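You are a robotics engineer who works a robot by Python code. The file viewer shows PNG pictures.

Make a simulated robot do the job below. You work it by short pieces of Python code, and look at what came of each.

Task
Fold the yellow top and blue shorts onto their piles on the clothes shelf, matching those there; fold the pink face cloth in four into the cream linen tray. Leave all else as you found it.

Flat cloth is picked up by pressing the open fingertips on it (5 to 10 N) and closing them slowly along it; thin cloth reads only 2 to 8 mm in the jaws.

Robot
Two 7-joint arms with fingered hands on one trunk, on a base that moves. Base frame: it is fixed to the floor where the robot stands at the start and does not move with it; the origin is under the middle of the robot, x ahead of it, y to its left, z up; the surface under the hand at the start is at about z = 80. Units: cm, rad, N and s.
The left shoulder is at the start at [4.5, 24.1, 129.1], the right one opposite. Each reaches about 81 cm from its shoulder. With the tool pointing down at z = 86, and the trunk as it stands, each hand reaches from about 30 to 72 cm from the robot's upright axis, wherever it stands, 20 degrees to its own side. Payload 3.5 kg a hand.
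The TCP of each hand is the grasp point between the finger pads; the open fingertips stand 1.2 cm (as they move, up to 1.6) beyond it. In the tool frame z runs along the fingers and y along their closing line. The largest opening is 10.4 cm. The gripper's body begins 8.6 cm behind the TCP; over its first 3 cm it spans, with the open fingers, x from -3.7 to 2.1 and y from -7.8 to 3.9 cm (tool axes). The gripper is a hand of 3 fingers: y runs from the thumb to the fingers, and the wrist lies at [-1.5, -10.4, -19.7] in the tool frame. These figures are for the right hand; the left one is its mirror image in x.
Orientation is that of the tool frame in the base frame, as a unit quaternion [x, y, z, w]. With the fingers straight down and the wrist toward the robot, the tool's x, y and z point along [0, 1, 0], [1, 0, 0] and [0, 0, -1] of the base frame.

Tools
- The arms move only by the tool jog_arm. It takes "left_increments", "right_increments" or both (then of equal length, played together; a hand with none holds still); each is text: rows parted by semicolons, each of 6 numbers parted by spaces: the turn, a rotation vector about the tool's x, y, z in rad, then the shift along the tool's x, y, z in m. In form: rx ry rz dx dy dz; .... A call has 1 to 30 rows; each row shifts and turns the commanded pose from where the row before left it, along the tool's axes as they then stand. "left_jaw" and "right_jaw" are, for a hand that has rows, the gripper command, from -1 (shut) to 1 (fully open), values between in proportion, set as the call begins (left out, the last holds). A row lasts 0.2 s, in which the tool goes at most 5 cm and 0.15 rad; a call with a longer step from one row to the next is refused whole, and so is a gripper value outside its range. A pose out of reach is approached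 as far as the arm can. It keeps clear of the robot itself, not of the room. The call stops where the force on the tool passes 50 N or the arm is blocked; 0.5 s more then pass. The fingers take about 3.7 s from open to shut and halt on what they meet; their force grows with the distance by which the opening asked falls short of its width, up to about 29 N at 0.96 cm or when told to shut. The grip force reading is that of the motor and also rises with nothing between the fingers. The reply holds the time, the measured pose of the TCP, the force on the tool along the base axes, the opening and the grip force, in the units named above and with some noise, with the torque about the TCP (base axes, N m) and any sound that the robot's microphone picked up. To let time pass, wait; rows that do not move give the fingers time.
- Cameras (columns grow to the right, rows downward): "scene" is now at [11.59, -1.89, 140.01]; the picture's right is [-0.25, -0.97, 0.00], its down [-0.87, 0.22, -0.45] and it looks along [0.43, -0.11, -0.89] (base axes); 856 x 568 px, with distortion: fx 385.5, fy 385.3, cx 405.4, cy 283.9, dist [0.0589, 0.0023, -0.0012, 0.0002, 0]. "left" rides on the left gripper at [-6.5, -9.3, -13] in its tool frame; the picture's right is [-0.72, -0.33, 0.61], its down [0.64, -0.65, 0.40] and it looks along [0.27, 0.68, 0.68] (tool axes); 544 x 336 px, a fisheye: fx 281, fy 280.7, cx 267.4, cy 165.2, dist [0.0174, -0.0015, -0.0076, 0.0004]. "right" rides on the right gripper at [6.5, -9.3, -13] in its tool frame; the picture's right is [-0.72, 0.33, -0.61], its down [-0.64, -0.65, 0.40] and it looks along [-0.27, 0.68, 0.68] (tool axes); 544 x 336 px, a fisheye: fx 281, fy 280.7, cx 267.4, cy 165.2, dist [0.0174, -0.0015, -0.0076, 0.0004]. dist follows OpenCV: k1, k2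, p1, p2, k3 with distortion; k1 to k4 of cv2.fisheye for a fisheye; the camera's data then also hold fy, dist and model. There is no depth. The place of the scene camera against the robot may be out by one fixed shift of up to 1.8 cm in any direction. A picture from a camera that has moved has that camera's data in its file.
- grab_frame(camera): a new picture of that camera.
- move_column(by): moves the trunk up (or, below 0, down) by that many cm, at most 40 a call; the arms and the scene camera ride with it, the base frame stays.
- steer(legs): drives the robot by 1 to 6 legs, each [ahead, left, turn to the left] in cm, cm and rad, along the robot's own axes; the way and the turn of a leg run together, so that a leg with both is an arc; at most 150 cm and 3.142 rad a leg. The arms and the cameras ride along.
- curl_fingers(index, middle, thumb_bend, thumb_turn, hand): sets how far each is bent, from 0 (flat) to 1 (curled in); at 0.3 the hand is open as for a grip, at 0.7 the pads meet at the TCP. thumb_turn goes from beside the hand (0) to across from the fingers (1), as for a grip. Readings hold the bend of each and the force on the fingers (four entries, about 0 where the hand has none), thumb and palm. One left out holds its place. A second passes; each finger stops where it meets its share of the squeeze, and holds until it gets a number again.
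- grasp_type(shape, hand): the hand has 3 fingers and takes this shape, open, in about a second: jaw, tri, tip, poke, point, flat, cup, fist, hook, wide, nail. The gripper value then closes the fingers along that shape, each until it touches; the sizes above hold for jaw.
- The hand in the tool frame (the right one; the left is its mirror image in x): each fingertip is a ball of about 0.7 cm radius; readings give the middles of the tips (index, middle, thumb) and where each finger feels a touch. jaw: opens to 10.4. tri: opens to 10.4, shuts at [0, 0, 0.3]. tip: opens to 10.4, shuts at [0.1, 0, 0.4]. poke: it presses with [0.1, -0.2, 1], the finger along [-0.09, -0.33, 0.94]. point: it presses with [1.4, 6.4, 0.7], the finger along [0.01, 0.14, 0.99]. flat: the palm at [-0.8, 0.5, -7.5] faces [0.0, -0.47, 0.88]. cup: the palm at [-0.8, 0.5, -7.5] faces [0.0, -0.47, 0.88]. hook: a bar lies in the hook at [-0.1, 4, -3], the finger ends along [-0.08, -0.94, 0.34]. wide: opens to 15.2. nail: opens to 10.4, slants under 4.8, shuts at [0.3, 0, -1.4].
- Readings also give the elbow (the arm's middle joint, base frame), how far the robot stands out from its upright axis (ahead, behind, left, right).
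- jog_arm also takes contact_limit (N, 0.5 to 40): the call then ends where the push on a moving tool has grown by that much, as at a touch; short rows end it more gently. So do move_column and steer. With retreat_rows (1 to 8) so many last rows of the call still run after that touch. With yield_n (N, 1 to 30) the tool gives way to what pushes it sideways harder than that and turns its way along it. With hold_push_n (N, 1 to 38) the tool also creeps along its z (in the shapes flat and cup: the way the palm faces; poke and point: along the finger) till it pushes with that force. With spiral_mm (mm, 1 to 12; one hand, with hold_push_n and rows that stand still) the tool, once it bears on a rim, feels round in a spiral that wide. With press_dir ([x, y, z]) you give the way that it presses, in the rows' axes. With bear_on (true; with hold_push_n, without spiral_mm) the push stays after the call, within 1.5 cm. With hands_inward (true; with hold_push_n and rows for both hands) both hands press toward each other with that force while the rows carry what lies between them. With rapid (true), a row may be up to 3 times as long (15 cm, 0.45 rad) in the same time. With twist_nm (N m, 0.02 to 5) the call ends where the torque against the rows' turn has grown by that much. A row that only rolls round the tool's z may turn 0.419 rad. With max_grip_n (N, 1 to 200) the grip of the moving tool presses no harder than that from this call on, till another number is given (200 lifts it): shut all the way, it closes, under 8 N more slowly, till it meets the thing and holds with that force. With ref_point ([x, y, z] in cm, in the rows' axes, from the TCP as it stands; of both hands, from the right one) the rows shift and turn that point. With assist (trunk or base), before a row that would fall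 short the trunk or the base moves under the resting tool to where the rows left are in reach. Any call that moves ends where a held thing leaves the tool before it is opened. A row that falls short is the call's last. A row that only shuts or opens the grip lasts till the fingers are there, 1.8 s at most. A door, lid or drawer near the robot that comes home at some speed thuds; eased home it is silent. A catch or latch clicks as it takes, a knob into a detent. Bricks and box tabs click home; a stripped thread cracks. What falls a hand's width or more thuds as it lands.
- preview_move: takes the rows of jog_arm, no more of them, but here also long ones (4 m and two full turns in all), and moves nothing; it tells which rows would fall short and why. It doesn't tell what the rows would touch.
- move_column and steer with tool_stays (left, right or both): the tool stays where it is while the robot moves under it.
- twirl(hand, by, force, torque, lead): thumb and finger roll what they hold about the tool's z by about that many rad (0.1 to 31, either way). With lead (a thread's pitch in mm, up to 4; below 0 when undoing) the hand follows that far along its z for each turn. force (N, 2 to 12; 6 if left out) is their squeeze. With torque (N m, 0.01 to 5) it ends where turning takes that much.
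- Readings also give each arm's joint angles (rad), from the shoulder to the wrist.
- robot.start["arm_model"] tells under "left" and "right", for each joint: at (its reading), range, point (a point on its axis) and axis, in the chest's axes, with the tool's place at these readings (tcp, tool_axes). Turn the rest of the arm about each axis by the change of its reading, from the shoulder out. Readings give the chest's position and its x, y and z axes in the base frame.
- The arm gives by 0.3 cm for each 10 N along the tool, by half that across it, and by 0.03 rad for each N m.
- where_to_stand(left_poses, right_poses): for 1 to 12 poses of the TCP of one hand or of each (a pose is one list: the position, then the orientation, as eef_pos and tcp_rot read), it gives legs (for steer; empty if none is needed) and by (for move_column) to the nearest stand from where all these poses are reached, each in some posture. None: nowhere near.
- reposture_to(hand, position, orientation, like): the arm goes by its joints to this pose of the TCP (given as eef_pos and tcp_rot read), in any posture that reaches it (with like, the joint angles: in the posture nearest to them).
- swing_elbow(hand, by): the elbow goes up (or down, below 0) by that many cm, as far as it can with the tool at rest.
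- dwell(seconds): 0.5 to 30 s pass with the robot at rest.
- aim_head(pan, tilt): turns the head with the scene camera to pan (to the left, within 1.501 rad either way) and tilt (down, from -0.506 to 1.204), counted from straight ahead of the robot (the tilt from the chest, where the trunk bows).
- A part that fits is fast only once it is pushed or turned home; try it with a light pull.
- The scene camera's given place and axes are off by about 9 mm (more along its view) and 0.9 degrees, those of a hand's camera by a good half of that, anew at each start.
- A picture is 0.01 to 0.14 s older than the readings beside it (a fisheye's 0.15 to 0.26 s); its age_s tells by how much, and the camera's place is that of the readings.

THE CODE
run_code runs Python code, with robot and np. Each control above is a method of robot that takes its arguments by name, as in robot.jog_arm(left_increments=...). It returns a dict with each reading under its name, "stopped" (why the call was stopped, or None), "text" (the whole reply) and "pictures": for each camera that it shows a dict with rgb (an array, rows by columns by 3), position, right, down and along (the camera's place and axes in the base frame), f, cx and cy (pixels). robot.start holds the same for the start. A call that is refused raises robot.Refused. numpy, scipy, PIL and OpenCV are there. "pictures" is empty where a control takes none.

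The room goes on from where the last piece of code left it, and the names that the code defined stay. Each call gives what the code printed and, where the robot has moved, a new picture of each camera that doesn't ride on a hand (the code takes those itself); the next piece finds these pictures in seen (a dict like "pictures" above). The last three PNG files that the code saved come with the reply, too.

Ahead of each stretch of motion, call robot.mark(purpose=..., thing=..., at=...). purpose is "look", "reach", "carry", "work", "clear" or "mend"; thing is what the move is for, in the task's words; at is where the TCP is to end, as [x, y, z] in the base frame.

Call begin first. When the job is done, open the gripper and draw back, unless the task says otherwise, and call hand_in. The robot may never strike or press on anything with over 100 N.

Request:
begin()

```text
The code runs in /workdir/runs/start0.
t: 0.0
left_eef_pos: [36.32, 18.82, 98.87]
left_tcp_rot: [0.708, 0.706, -0.001, 0.0]
left_contact_force: [0.0, 0.0, 0.0]
left_wrist_torque: [0.0, 0.0, 0.0]
left_grip_width: 10.37
left_finger_force: 0.1
left_shape: jaw
left_bend: [0.3, 0.3, 0.3, 0.97]
left_finger forces: [0.0, 0.1, 0.0, 0.1, 0.1, 0.0]
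left_fingertips: [[-0.62, 5.81, 0.33], [1.18, 5.93, 0.36], [0.02, -5.9, 0.18]]
left_joint angles: [0.079, 0.194, -0.26, 2.487, -0.002, -1.827, 0.323]
left_elbow: [7.5, 29.1, 99.4]
right_eef_pos: [44.62, -15.49, 103.3]
right_tcp_rot: [0.706, 0.708, 0.0, 0.0]
right_contact_force: [0.0, 0.0, 0.0]
right_wrist_torque: [0.0, 0.0, 0.0]
right_grip_width: 10.37
right_finger_force: 0.0
right_shape: jaw
right_bend: [0.3, 0.3, 0.3, 0.97]
right_finger forces: [0.0, 0.0, 0.1, 0.1, 0.0, 0.0]
right_fingertips: [[0.59, 5.74, 0.32], [-1.13, 5.92, 0.45], [0.03, -5.98, 0.18]]
right_joint angles: [0.524, 0.29, -0.466, 2.215, 0.178, -1.904, 0.578]
right_elbow: [19.6, -31.5, 104.0]
trunk travel left (down, up): [-38.7, 36.7]
robot x, y, heading: [-0.21, -0.03, 0.004]
stands out: [52.0, 24.0, 35.0, 38.0]
chest position: [2.47, 0.0, 129.28]
chest axes: [[0.9977, 0.0, -0.0685], [0.0, 1.0, 0.0], [0.0685, 0.0, 0.9977]]
head pan, tilt: [-0.251, 1.107]
at 0 s; pictures: scene
```

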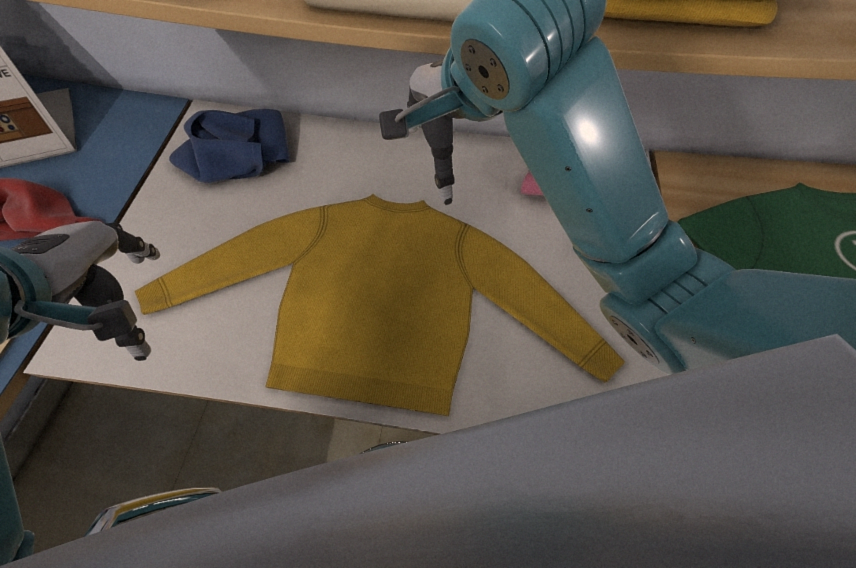

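```python
from PIL import Image
import cv2, json
print(robot.start.keys())
print({k:v for k,v in robot.start['pictures']['scene'].items() if k!='rgb'})
print(robot.start['arm_model'])
def save(p,name,scale=1):
    im=Image.fromarray(p['rgb'] if isinstance(p,dict) else p)
    if scale!=1: im=im.resize((int(im.width*scale),int(im.height*scale)),Image.LANCZOS)
    im.save(name)
for c in ['left','right']:
    r=robot.grab_frame(camera=c)
    print(r.keys())
    p=r['pictures'][c]
    print({k:v for k,v in p.items() if k!='rgb'})
    save(p,c+'.png',1.5)
save(robot.start['pictures']['scene'],'s0.png',2)
```

```text
dict_keys(['stopped', 'text', 't', 'left_eef_pos', 'left_tcp_rot', 'left_contact_force', 'left_wrist_torque', 'left_grip_width', 'left_finger_force', 'left_shape', 'left_bend', 'left_finger forces', 'left_fingertips', 'left_joint angles', 'left_elbow', 'right_eef_pos', 'right_tcp_rot', 'right_contact_force', 'right_wrist_torque', 'right_grip_width', 'right_finger_force', 'right_shape', 'right_bend', 'right_finger forces', 'right_fingertips', 'right_joint angles', 'right_elbow', 'trunk travel left (down, up)', 'robot x, y, heading', 'stands out', 'chest position', 'chest axes', 'head pan, tilt', 'pictures', 'arm_model'])
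{'position': array([ 11.59,  -1.89, 140.01]), 'right': array([-0.248 , -0.9688,  0.    ]), 'down': array([-0.8661,  0.2217, -0.448 ]), 'along': array([ 0.434 , -0.1111, -0.894 ]), 'f': 385.5, 'cx': 405.4, 'cy': 283.9, 'fy': 385.3, 'dist': array([ 0.0589,  0.0023, -0.0012,  0.0002,  0.    ]), 'model': 'radial', 'age_s': 0.029}
{'left': {'at': [0.07784, 0.19338, -0.26005, 2.48727, -0.00122, -1.82736, 0.32254], 'range': [[-1.15192, 2.96706], [-0.40143, 2.56563], [-2.56563, 2.56563], [0.03491, 2.51327], [-2.86234, 2.86234], [-2.00713, 2.00713], [-3.00197, 3.00197]], 'point': [[2.0, 17.35, 0.0], [2.0, 24.05, 0.0], [2.69, 25.79, -8.85], [7.08, 29.12, -29.43], [14.12, 26.16, -24.03], [24.12, 20.36, -9.03], [27.72, 20.36, -13.2]], 'axis': [[0.0, -1.0, 0.0], [0.997, 0.0, 0.0777], [-0.0763, -0.1922, 0.9784], [-0.2419, -0.9484, -0.2052], [-0.5282, 0.3061, -0.7921], [-0.2409, -0.9485, -0.2059], [-0.6536, 0.0017, 0.7568]], 'slides': [False, False, False, False, False, False, False], 'tcp': [35.86, 18.82, -28.02], 'tool_axes': [[0.001, 1.0, -0.0014], [0.9978, -0.0009, 0.0665], [0.0665, -0.0014, -0.9978]]}, 'right': {'at': [0.52377, 0.29042, -0.46583, 2.21412, 0.1775, -1.90485, 0.57701], 'range': [[-1.15192, 2.96706], [-0.40143, 2.56563], [-2.56563, 2.56563], [0.03491, 2.51327], [-2.86234, 2.86234], [-2.00713, 2.00713], [-3.00197, 3.00197]], 'point': [[2.0, -17.35, 0.0], [2.0, -24.05, 0.0], [6.34, -26.64, -7.51], [18.86, -31.45, -24.06], [24.82, -26.77, -18.56], [32.07, -17.0, -4.06], [35.67, -17.0, -8.22]], 'axis': [[0.0, -1.0, 0.0], [-0.8659, 0.0, -0.5001], [0.4792, -0.2864, -0.8297], [0.261, -0.856, 0.4462], [0.3831, 0.5161, 0.766], [0.4133, -0.8375, 0.3576], [0.6549, 0.0005, -0.7558]], 'slides': [False, False, False, False, False, False, False], 'tcp': [43.83, -15.49, -23.03], 'tool_axes':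 [[-0.0012, 1.0, -0.0004], [0.9977, 0.0012, 0.0682], [0.0682, -0.0003, -0.9977]]}}
dict_keys(['stopped', 'text', 'taken', 'pictures'])
{'position': array([ 27.  ,  12.33, 111.91]), 'right': array([-0.327 , -0.7192, -0.6131]), 'down': array([-0.653 ,  0.6409, -0.4036]), 'along': array([ 0.6832,  0.2683, -0.6792]), 'f': 281.0, 'cx': 267.4, 'cy': 165.2, 'fy': 280.7, 'dist': array([ 0.0174, -0.0015, -0.0076,  0.0004]), 'model': 'fisheye', 'age_s': 0.246}
dict_keys(['stopped', 'text', 'taken', 'pictures'])
{'position': array([ 35.31,  -9.05, 116.21]), 'right': array([ 0.3271, -0.7192,  0.613 ]), 'down': array([-0.6512, -0.6416, -0.4054]), 'along': array([ 0.6848, -0.2666, -0.6782]), 'f': 281.0, 'cx': 267.4, 'cy': 165.2, 'fy': 280.7, 'dist': array([ 0.0174, -0.0015, -0.0076,  0.0004]), 'model': 'fisheye', 'age_s': 0.231}
at 0 s; pictures: left.png, right.png, s0.png
```

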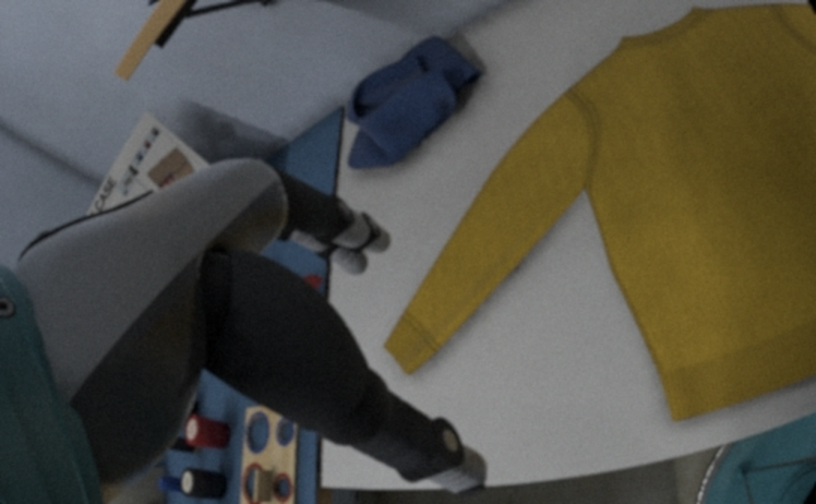

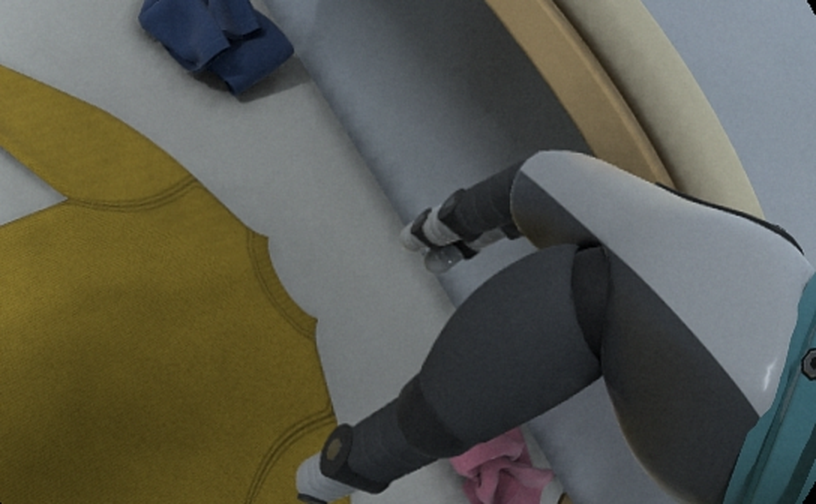

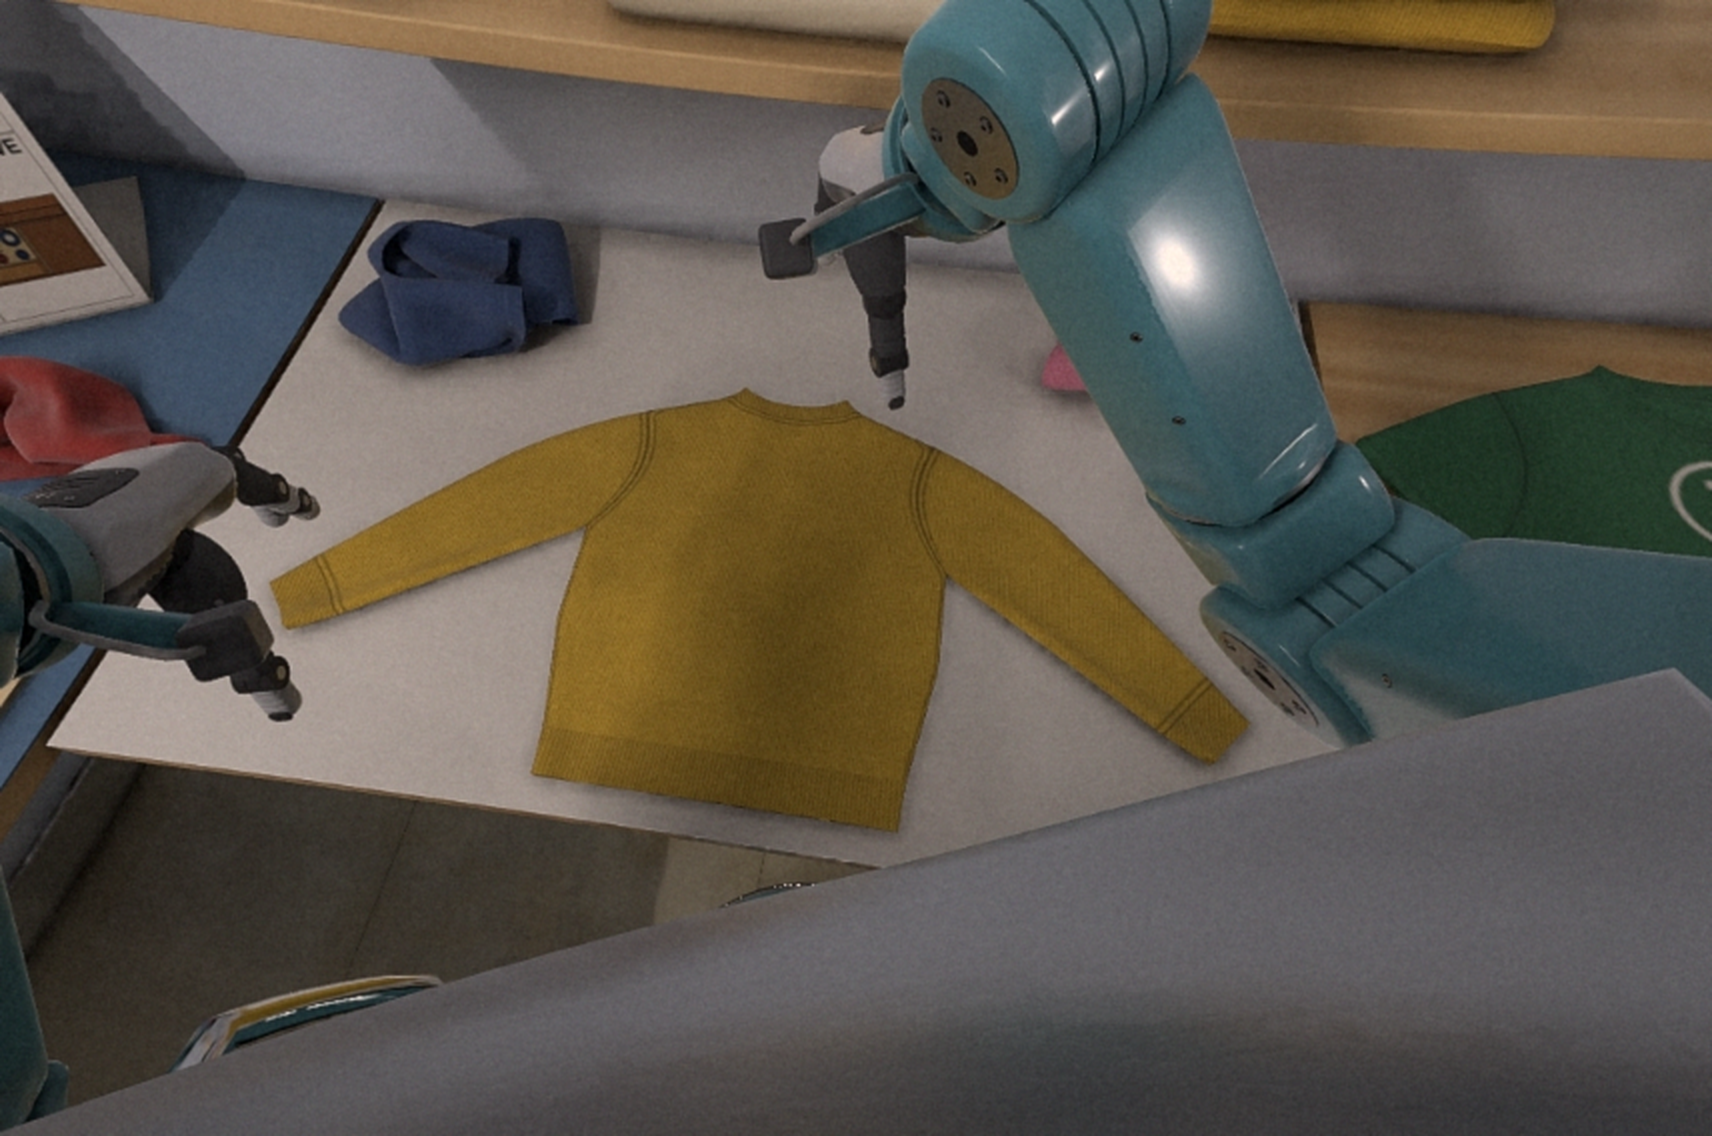

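```python
robot.mark(purpose="look", thing="clothes shelf", at=[44.6,-15.5,103.3])
r=robot.aim_head(pan=-0.1, tilt=0.45)
print(r['text'])
p=robot.grab_frame(camera='scene')['pictures']['scene']
P={}
P['a']=p
print({k:v for k,v in p.items() if k!='rgb'})
save(p,'s1.png',2)
```

```text
t: 1.4
left_eef_pos: [36.32, 18.82, 98.87]
left_tcp_rot: [0.708, 0.706, -0.001, 0.0]
left_contact_force: [-0.3, 0.3, -0.3]
left_wrist_torque: [-0.03, -0.05, 0.0]
left_grip_width: 10.37
left_finger_force: 0.0
left_shape: jaw
left_bend: [0.3, 0.3, 0.3, 0.97]
left_finger forces: [0.1, 0.0, 0.0, 0.1, 0.0, 0.0]
left_fingertips: [[-0.62, 5.81, 0.33], [1.18, 5.93, 0.36], [0.02, -5.9, 0.18]]
left_joint angles: [0.079, 0.194, -0.26, 2.487, -0.002, -1.827, 0.323]
left_elbow: [7.5, 29.1, 99.4]
right_eef_pos: [44.62, -15.48, 103.3]
right_tcp_rot: [0.706, 0.708, 0.0, 0.0]
right_contact_force: [-0.1, -0.3, -0.6]
right_wrist_torque: [0.05, -0.04, 0.03]
right_grip_width: 10.37
right_finger_force: 0.0
right_shape: jaw
right_bend: [0.3, 0.3, 0.3, 0.97]
right_finger forces: [0.1, 0.0, 0.0, 0.0, 0.1, 0.1]
right_fingertips: [[0.59, 5.74, 0.32], [-1.13, 5.92, 0.45], [0.03, -5.98, 0.18]]
right_joint angles: [0.524, 0.29, -0.466, 2.215, 0.178, -1.904, 0.578]
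right_elbow: [19.6, -31.5, 104.0]
trunk travel left (down, up): [-38.7, 36.7]
robot x, y, heading: [-0.21, -0.03, 0.004]
stands out: [52.0, 24.0, 35.0, 38.0]
chest position: [2.47, 0.0, 129.28]
chest axes: [[0.9977, 0.0, -0.0685], [0.0, 1.0, 0.0], [0.0685, 0.0, 0.9977]]
head pan, tilt: [-0.101, 0.452]
{'position': array([ 16.08,  -1.2 , 146.66]), 'right': array([-0.1005, -0.9949,  0.    ]), 'down': array([-0.4345,  0.0439, -0.8996]), 'along': array([ 0.895 , -0.0904, -0.4367]), 'f': 385.5, 'cx': 405.4, 'cy': 283.9, 'fy': 385.3, 'dist': array([ 0.0589,  0.0023, -0.0012,  0.0002,  0.    ]), 'model': 'radial', 'age_s': 0.034}
at 1 s; pictures: scene, s1.png
```

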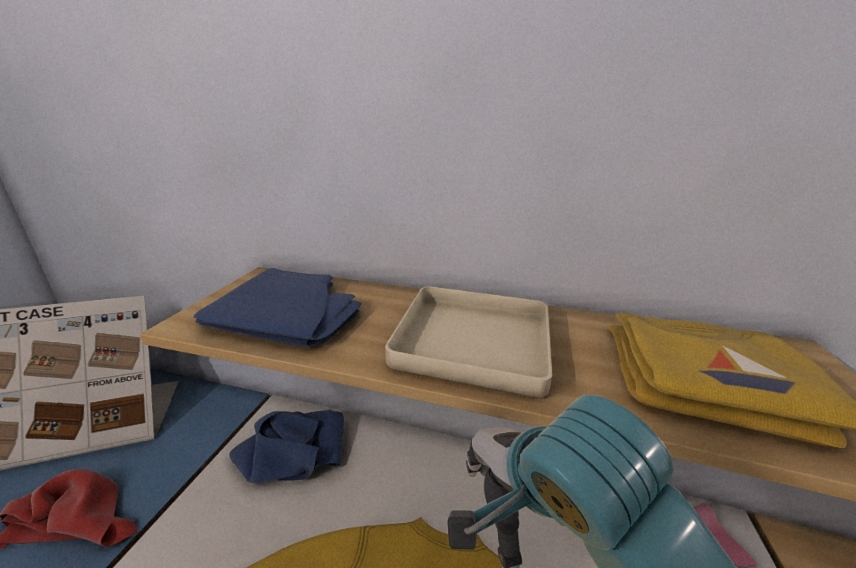

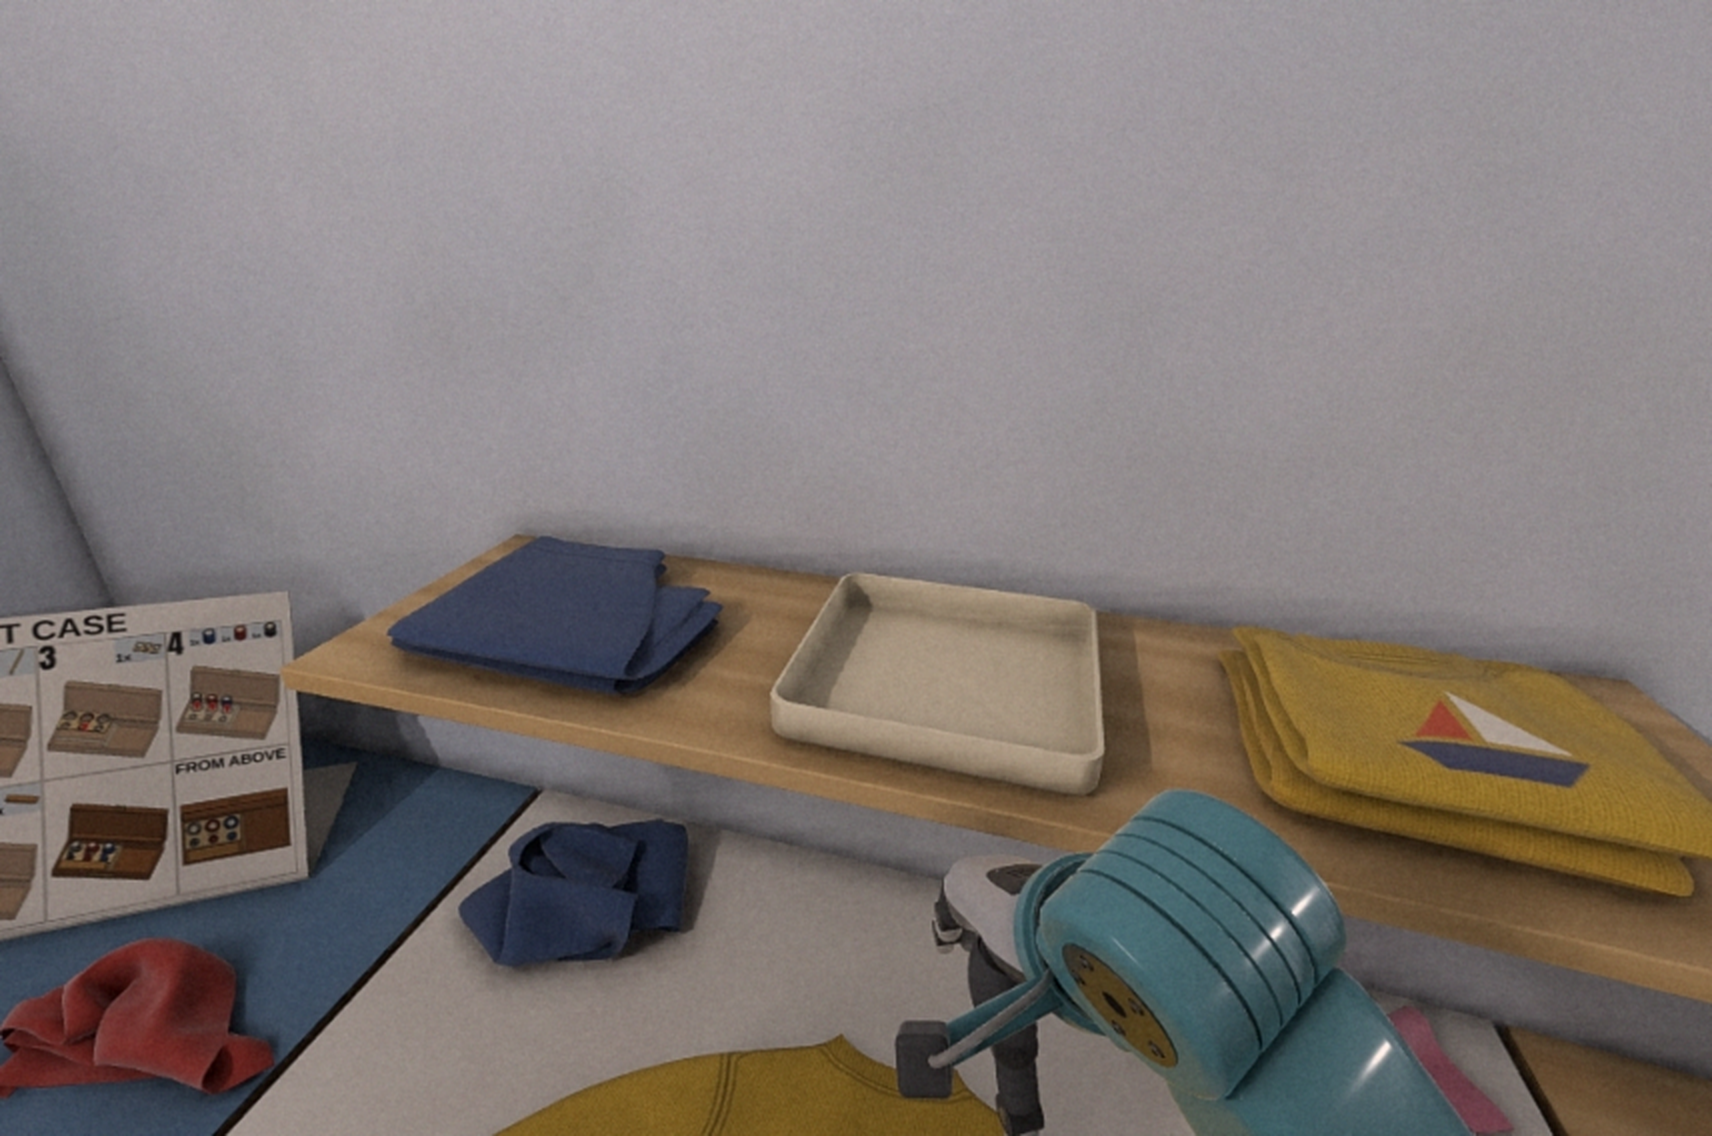

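```python
from scipy.spatial.transform import Rotation as Rot
from PIL import ImageDraw
P['s']=robot.start['pictures']['scene']
def Kmat(p): return np.array([[p['f'],0,p['cx']],[0,p.get('fy',p['f']),p['cy']],[0,0,1.]])
def Rcam(p): return np.stack([p['right'],p['down'],p['along']],1)
def ray(p,uv):
    uv=np.array(uv,float).reshape(-1,1,2)
    if p['model']=='fisheye': n=cv2.fisheye.undistortPoints(uv,Kmat(p),np.array(p['dist'],float))
    else: n=cv2.undistortPoints(uv,Kmat(p),np.array(p['dist'],float))
    n=n.reshape(-1,2); d=np.c_[n,np.ones(len(n))]@Rcam(p).T
    return d/np.linalg.norm(d,axis=1,keepdims=True)
def onz(p,uv,z):
    d=ray(p,uv); o=np.array(p['position']); t=(z-o[2])/d[:,2]
    return o+d*t[:,None]
def proj(p,X):
    X=np.array(X,float).reshape(-1,3); c=(X-np.array(p['position']))@Rcam(p)
    D=np.array(p['dist'],float)
    if p['model']=='fisheye':
        r=np.hypot(c[:,0],c[:,1]); th=np.arctan2(r,c[:,2])
        td=th*(1+D[0]*th**2+D[1]*th**4+D[2]*th**6+D[3]*th**8); s=td/np.maximum(r,1e-9)
        x=c[:,0]*s;y=c[:,1]*s; bad=th>1.35
    else:
        a=c[:,0]/c[:,2];b=c[:,1]/c[:,2];r2=a*a+b*b;k=1+D[0]*r2+D[1]*r2**2+D[4]*r2**3
        x=a*k+2*D[2]*a*b+D[3]*(r2+2*a*a); y=b*k+D[2]*(r2+2*b*b)+2*D[3]*a*b; bad=c[:,2]<0.1
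    uv=np.c_[p['f']*x+p['cx'],p.get('fy',p['f'])*y+p['cy']]; uv[bad]=-1000
    return uv
def tri(pairs):
    A=np.zeros((3,3));b=np.zeros(3);L=[]
    for p,uv in pairs:
        d=ray(p,uv)[0];o=np.array(p['position']);M=np.eye(3)-np.outer(d,d);A+=M;b+=M@o;L.append((M,o))
    X=np.linalg.solve(A,b)
    return X.round(2),[round(float(np.linalg.norm(M@(X-o))),2) for M,o in L]
def ortho(p,z,xr,yr,s=12,name=None,grid=5,marks=None,gain=1.0):
    xs=np.arange(xr[1],xr[0],-1/s); ys=np.arange(yr[1],yr[0],-1/s)
    YY,XX=np.meshgrid(ys,xs)
    uv=proj(p,np.c_[XX.ravel(),YY.ravel(),np.full(XX.size,z)]).astype(np.float32)
    im=cv2.remap(p['rgb'],uv[:,0].reshape(XX.shape),uv[:,1].reshape(XX.shape),cv2.INTER_CUBIC)
    if gain!=1: im=np.clip(im.astype(float)*gain,0,255).astype(np.uint8)
    if name:
        I=Image.fromarray(im).convert('RGBA'); ov=Image.new('RGBA',I.size,(0,0,0,0)); d=ImageDraw.Draw(ov)
        if grid:
            for x in np.arange(np.ceil(xr[0]/grid)*grid,xr[1],grid):
                v=(xr[1]-x)*s; d.line([(0,v),(I.width,v)],fill=(0,255,255,70)); d.text((2,v-11),str(int(x)),fill=(255,0,0,255))
            for y in np.arange(np.ceil(yr[0]/grid)*grid,yr[1],grid):
                u=(yr[1]-y)*s; d.line([(u,0),(u,I.height)],fill=(0,255,255,70)); d.text((u+2,2),str(int(y)),fill=(255,0,0,255))
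        for m in (marks or []):
            u=(yr[1]-m[1])*s; v=(xr[1]-m[0])*s; d.ellipse([u-4,v-4,u+4,v+4],outline=(255,0,0,255),width=2)
        Image.alpha_composite(I,ov).convert('RGB').save(name)
    return im
def crop(p,box,name,scale=4,gain=1.0):
    a=p['rgb'] if isinstance(p,dict) else p
    a=np.clip(a.astype(float)*gain,0,255).astype(np.uint8)
    im=Image.fromarray(a).crop(box); im=im.resize((int(im.width*scale),int(im.height*scale)),Image.BICUBIC); im.save(name)
ortho(P['s'],80,(10,85),(-70,50),12,'o0.png')
crop(P['a'],(170,250,400,370),'c1.png',6,1.6)
crop(P['a'],(590,290,856,470),'c2.png',5,1.3)
print(onz(P['s'],[(191,100),(25,373),(650,150),(440,433)],80))
print(onz(P['a'],[(271,395),(748,512)],80))
```

```text
[[ 96.16938124  25.10642391  80.        ]
 [ 40.32067856  49.11417064  80.        ]
 [ 57.84918151 -65.04086688  80.        ]
 [ 16.05870074  -8.20510584  80.        ]]
[[ 93.52242815  24.2954192   80.        ]
 [ 56.36930848 -64.97356779  80.        ]]
at 1 s; pictures: o0.png, c1.png, c2.png
```

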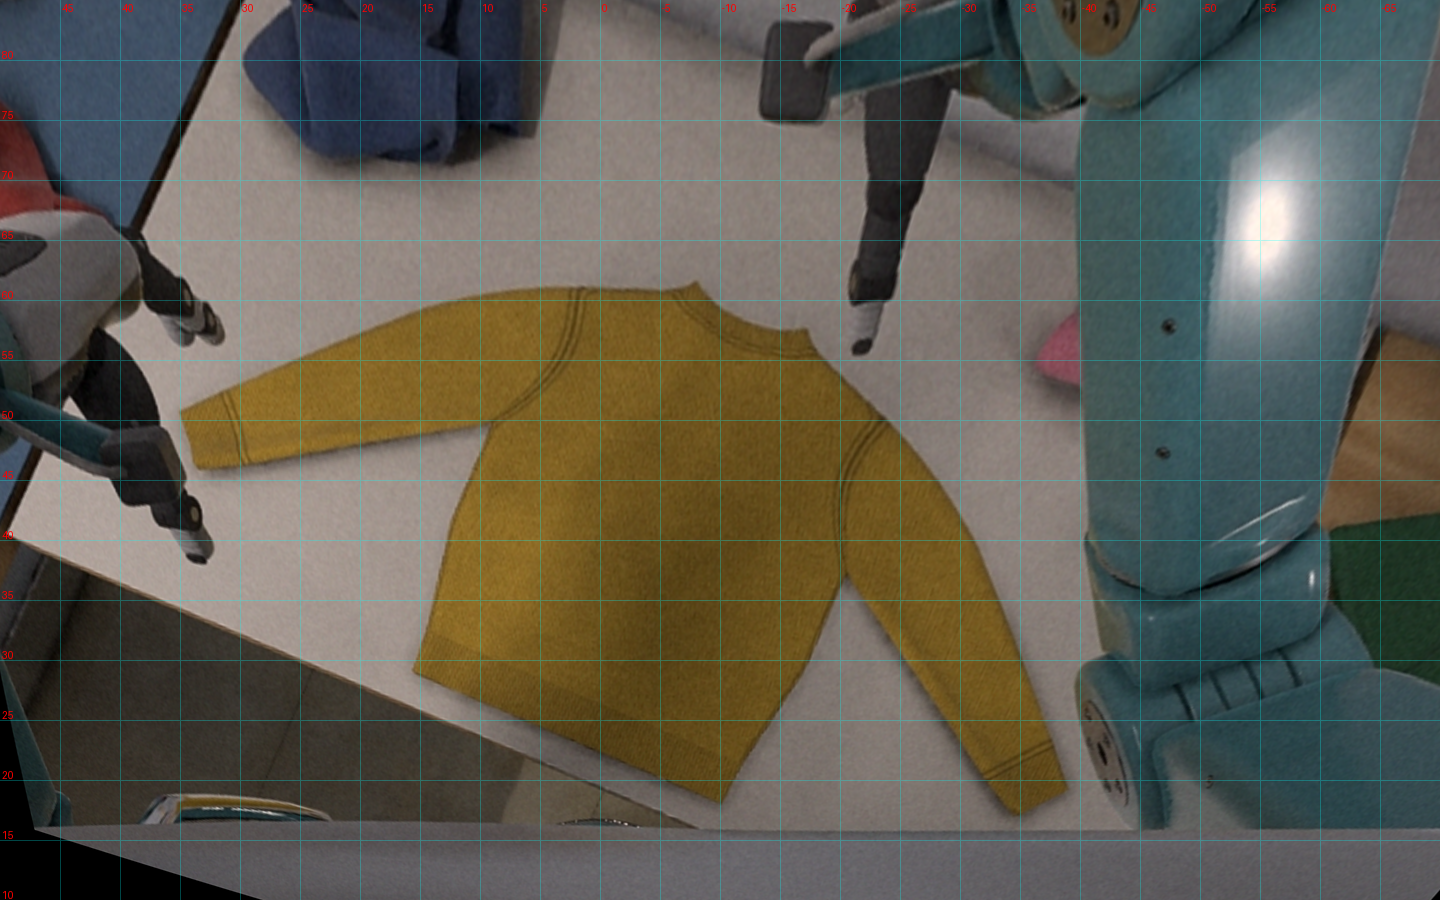

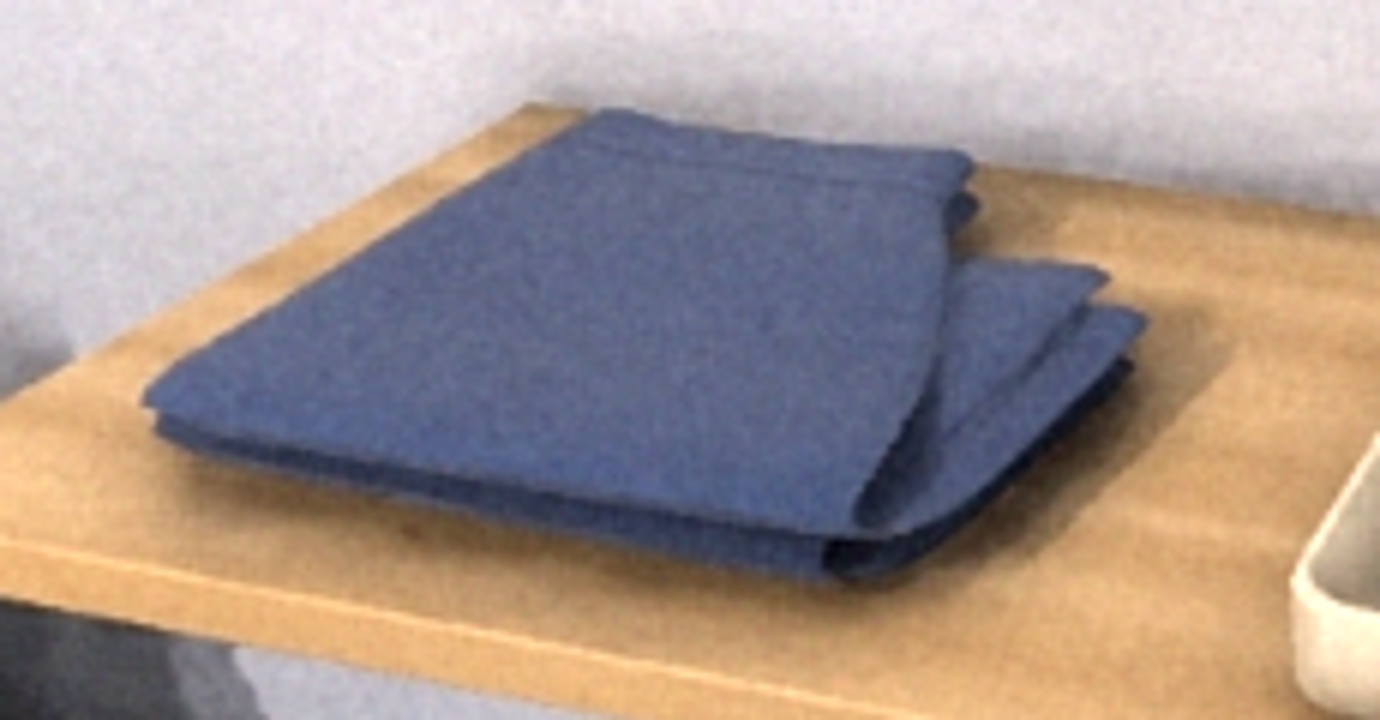

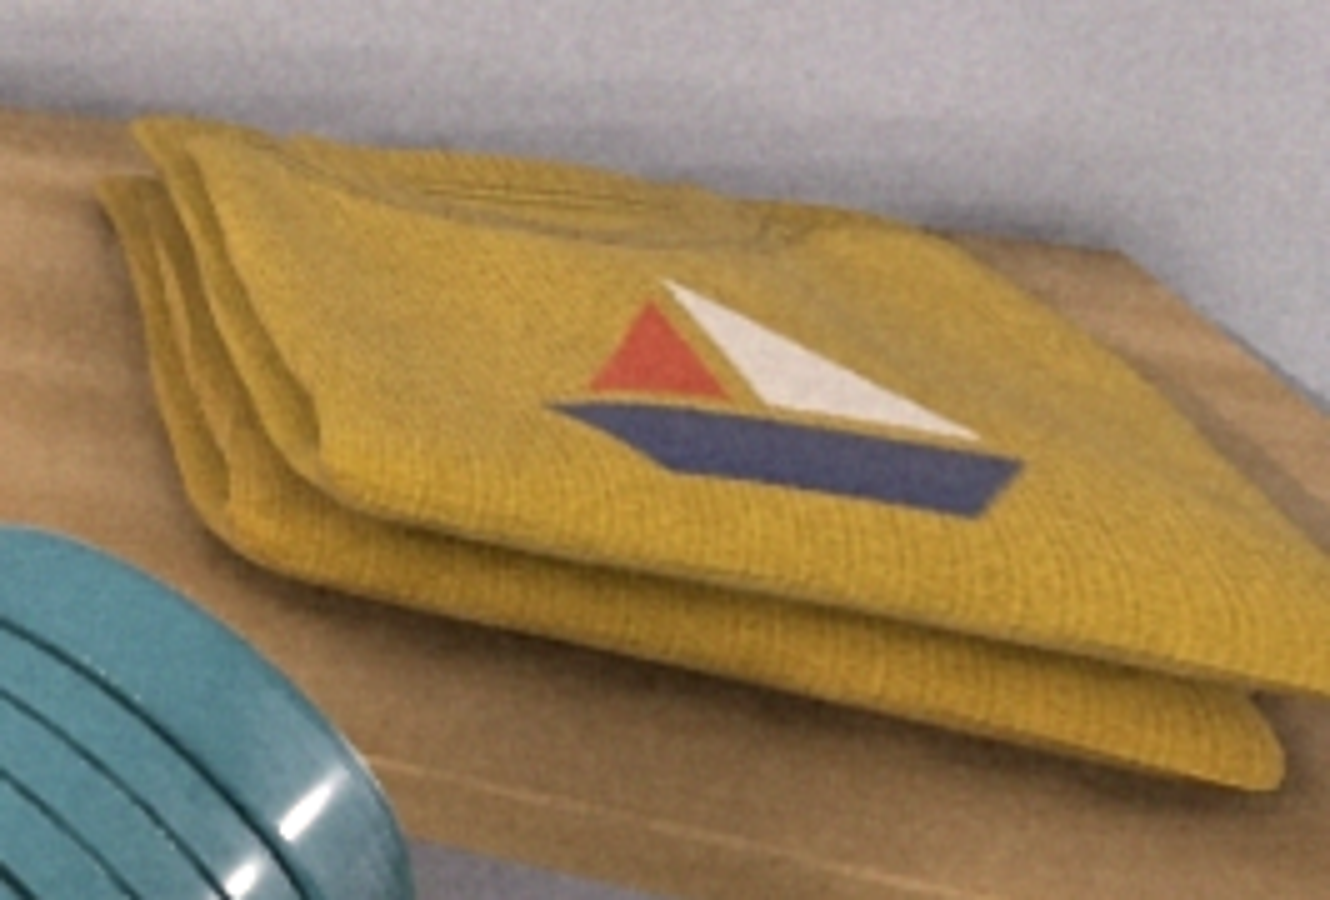

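```python
TH=-0.400
U=np.array([np.cos(TH),np.sin(TH),0]);V=np.array([-np.sin(TH),np.cos(TH),0]);Z=np.array([0,0,1.])
RT=np.stack([U,V,Z],1)
def toT(X): return np.array(X,float)@RT
def toB(X): return np.array(X,float)@RT.T
def camT(p):
    q=dict(p)
    for k in ['position','right','down','along']: q[k]=toT(p[k])
    return q
a=camT(P['a']); s=camT(P['s'])
def onu(p,uv,u):
    d=ray(p,uv); o=np.array(p['position']); t=(u-o[0])/d[:,0]
    return o+d*t[:,None]
np.set_printoptions(precision=2,suppress=True,linewidth=150)
print(onz(s,[(191,100),(25,373),(650,150),(440,433)],80))
print(onz(a,[(271,395),(748,512)],80))
print(onu(a,[(258,267),(814,340),(575,309)],78.5))
# shelf front top edge in both views
for z in [100,104,108,112,116]:
    print(z,onz(a,[(143,335),(450,398),(850,486)],z)[:,0],onz(s,[(200,20),(420,39),(800,61)],z)[:,0], onz(a,[(258,267),(814,340)],z)[:,0])
ortho(a,108,(40,85),(-45,65),12,'o1.png',gain=1.3)
crop(P['s'],(0,0,856,110),'c1.png',2,1.3)
```

```text
[[ 78.8   60.57  80.  ]
 [ 18.01  60.94  80.  ]
 [ 78.61 -37.38  80.  ]
 [ 17.99  -1.3   80.  ]]
[[ 76.68  58.8   80.  ]
 [ 77.22 -37.89  80.  ]]
[[ 78.5   57.42 113.83]
 [ 78.5  -35.56 114.3 ]
 [ 78.5   -5.28 114.1 ]]
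100 [66.71 66.5  67.14] [74.52 76.11 76.25] [105.12 106.43]
104 [62.3  62.11 62.69] [68.21 69.64 69.77] [97.42 98.62]
108 [57.89 57.72 58.25] [61.9  63.17 63.28] [89.72 90.8 ]
112 [53.48 53.33 53.8 ] [55.59 56.7  56.8 ] [82.02 82.99]
116 [49.07 48.94 49.35] [49.28 50.24 50.32] [74.31 75.18]
at 1 s; pictures: o1.png, c1.png
```

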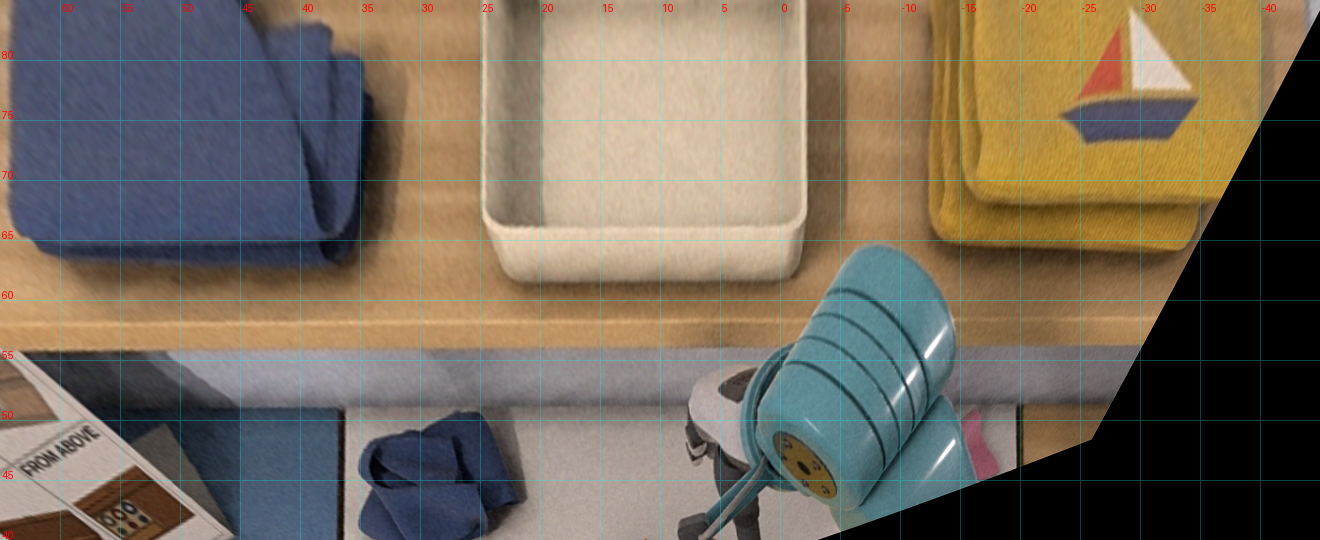

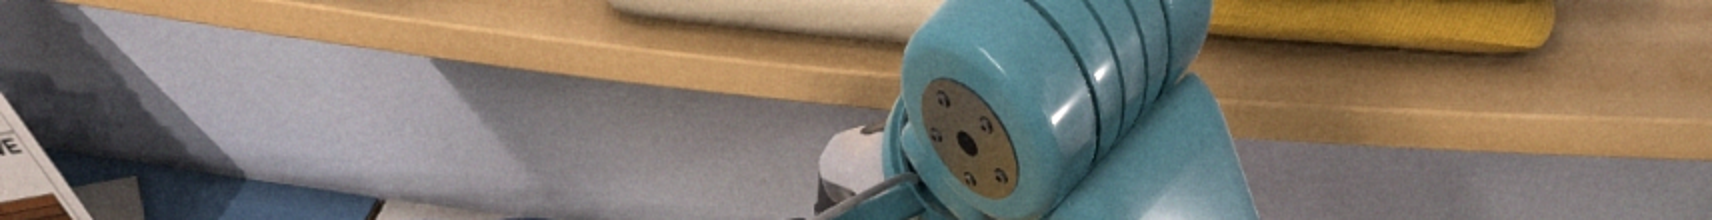

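```python
S={'r':r}
def leg_to(u,v,head=TH):
    x,y,h=S['r']['robot x, y, heading']
    tgt=toB([u,v,0])[:2]; d=tgt-np.array([x,y]); c,s_=np.cos(h),np.sin(h)
    d=np.array([c*d[0]+s_*d[1],-s_*d[0]+c*d[1]]); th=head-h
    if abs(th)>1e-4:
        Vm=np.array([[np.sin(th)/th,-(1-np.cos(th))/th],[(1-np.cos(th))/th,np.sin(th)/th]]); d=np.linalg.solve(Vm,d)
    return [float(d[0]),float(d[1]),float(th)]
def brief(r=None,hands=('left','right')):
    r=r or S['r']
    print('t',r['t'],'stopped:',r['stopped'])
    for h in hands:
        Rm=RT.T@Rot.from_quat(r[h+'_tcp_rot']).as_matrix()
        print(h,'pos',toT(r[h+'_eef_pos']),'y',Rm[:,1],'z',Rm[:,2],'F',toT(r[h+'_contact_force']),'w',r[h+'_grip_width'],'gf',r[h+'_finger_force'],'elbow',toT(r[h+'_elbow']))
    x,y,h=r['robot x, y, heading']; print('base',toT([x,y,0])[:2],round(h-TH,3),'chest',toT(r['chest position']),'travel',r['trunk travel left (down, up)'],'head',r['head pan, tilt'])
LOG=[]
def shot(c='scene',key=None):
    p=robot.grab_frame(camera=c)['pictures'][c]
    q=camT(p); q['raw']={k:v for k,v in p.items() if k!='rgb'}; q['cam']=c; q['state']={k:v for k,v in S['r'].items() if k not in('pictures','text')}
    if key: P[key]=q
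    return q
leg=leg_to(-13,11.6); print(leg)
robot.mark(purpose="reach", thing="yellow top", at=[26.7,-14.7,103.3])
S['r']=robot.steer(legs=[leg]); brief()
p=shot('scene','b'); save(p,'s1.png',2)
```

```text
[-10.278137445687962, 14.138999635349027, -0.404]
t 3.4 stopped: None
left pos [23.73 30.46 98.87] y [ 1.   -0.01 -0.  ] z [-0. -0. -1.] F [-0.21  1.   -1.  ] w 10.37 gf 0.0 elbow [-5.01 40.87 99.4 ]
right pos [ 31.8   -3.9  103.32] y [ 1.   -0.01 -0.  ] z [-0. -0. -1.] F [-0.09 -0.04 -0.1 ] w 10.37 gf 0.1 elbow [  6.72 -19.74 104.  ]
base [-12.33  11.51] -0.009 chest [-10.25  11.87 129.28] travel [-38.7, 36.7] head [-0.101, 0.452]
at 3 s; pictures: scene, s1.png
```

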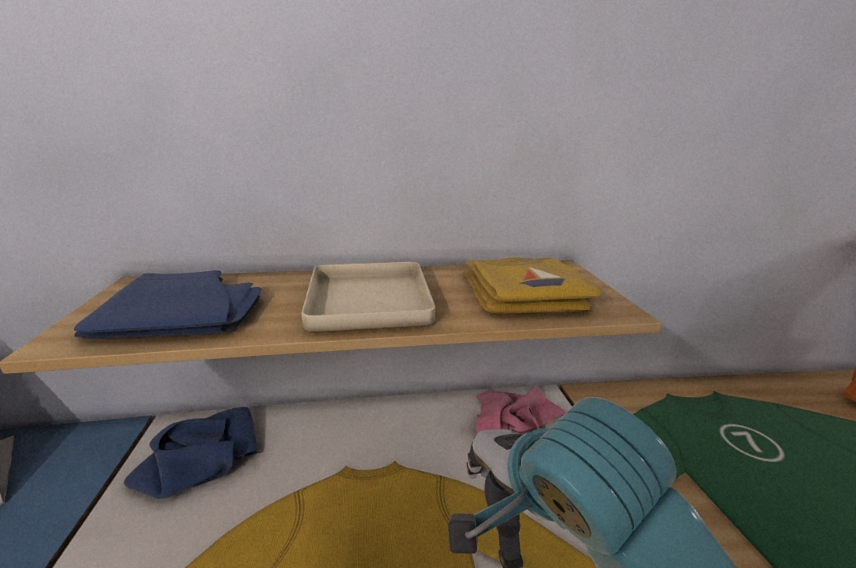

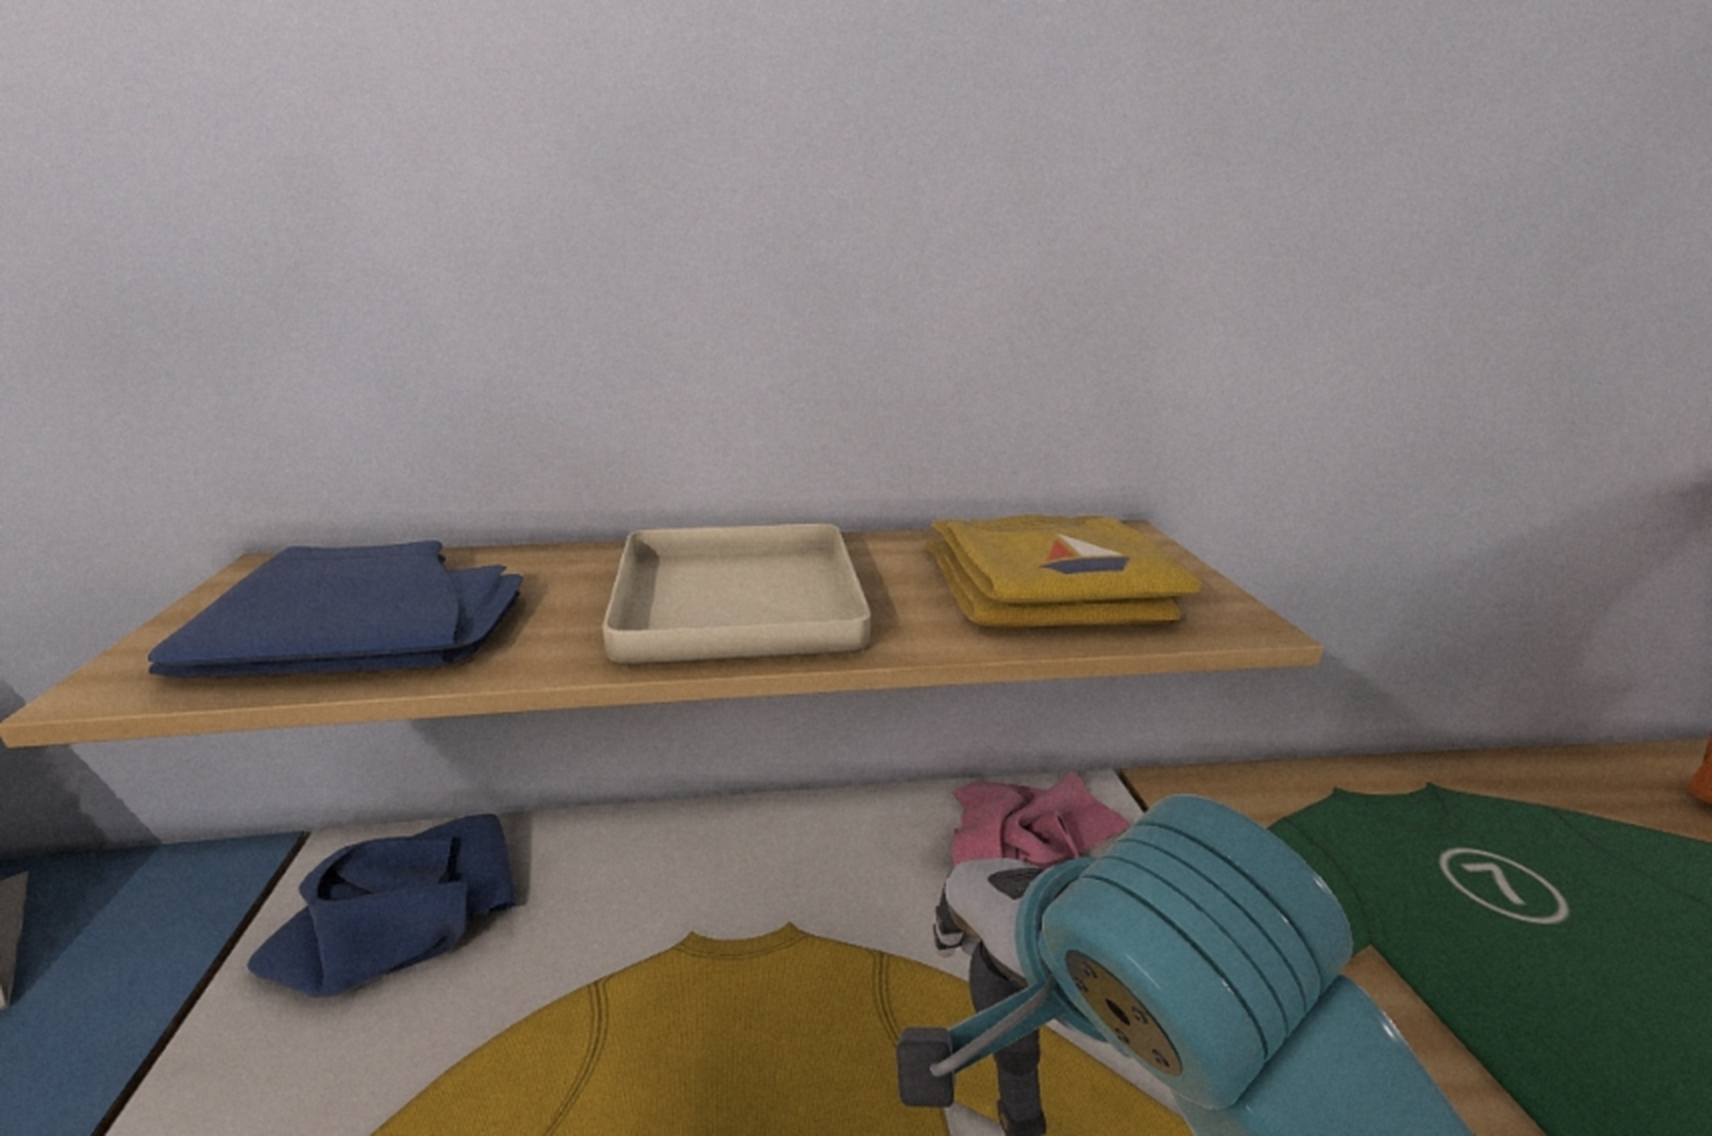

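```python
def shotavg(c='scene',key=None,n=6):
    qs=[shot(c) for i in range(n)]
    q=qs[-1]; q['rgb']=np.clip(np.mean([x['rgb'].astype(float) for x in qs],0)+.5,0,255).astype(np.uint8)
    if key: P[key]=q
    return q
b=shotavg('scene','b',8)
P['aT']=a;P['sT']=s
print(b['position'],b['along'],a['position'],a['along'])
crop(b,(450,240,680,350),'c1.png',6,1.3)
crop(b,(0,250,280,390),'c2.png',5,1.6)
L0=shotavg('left','L0');R0=shotavg('right','R0')
Image.fromarray(np.hstack([L0['rgb'],R0['rgb']])).resize((1632,504),Image.BICUBIC).save('h.png')
```

```text
[  3.35  10.59 146.67] [ 0.89 -0.1  -0.44] [ 15.28   5.16 146.66] [ 0.86  0.27 -0.44]
at 3 s; pictures: c1.png, c2.png, h.png
```

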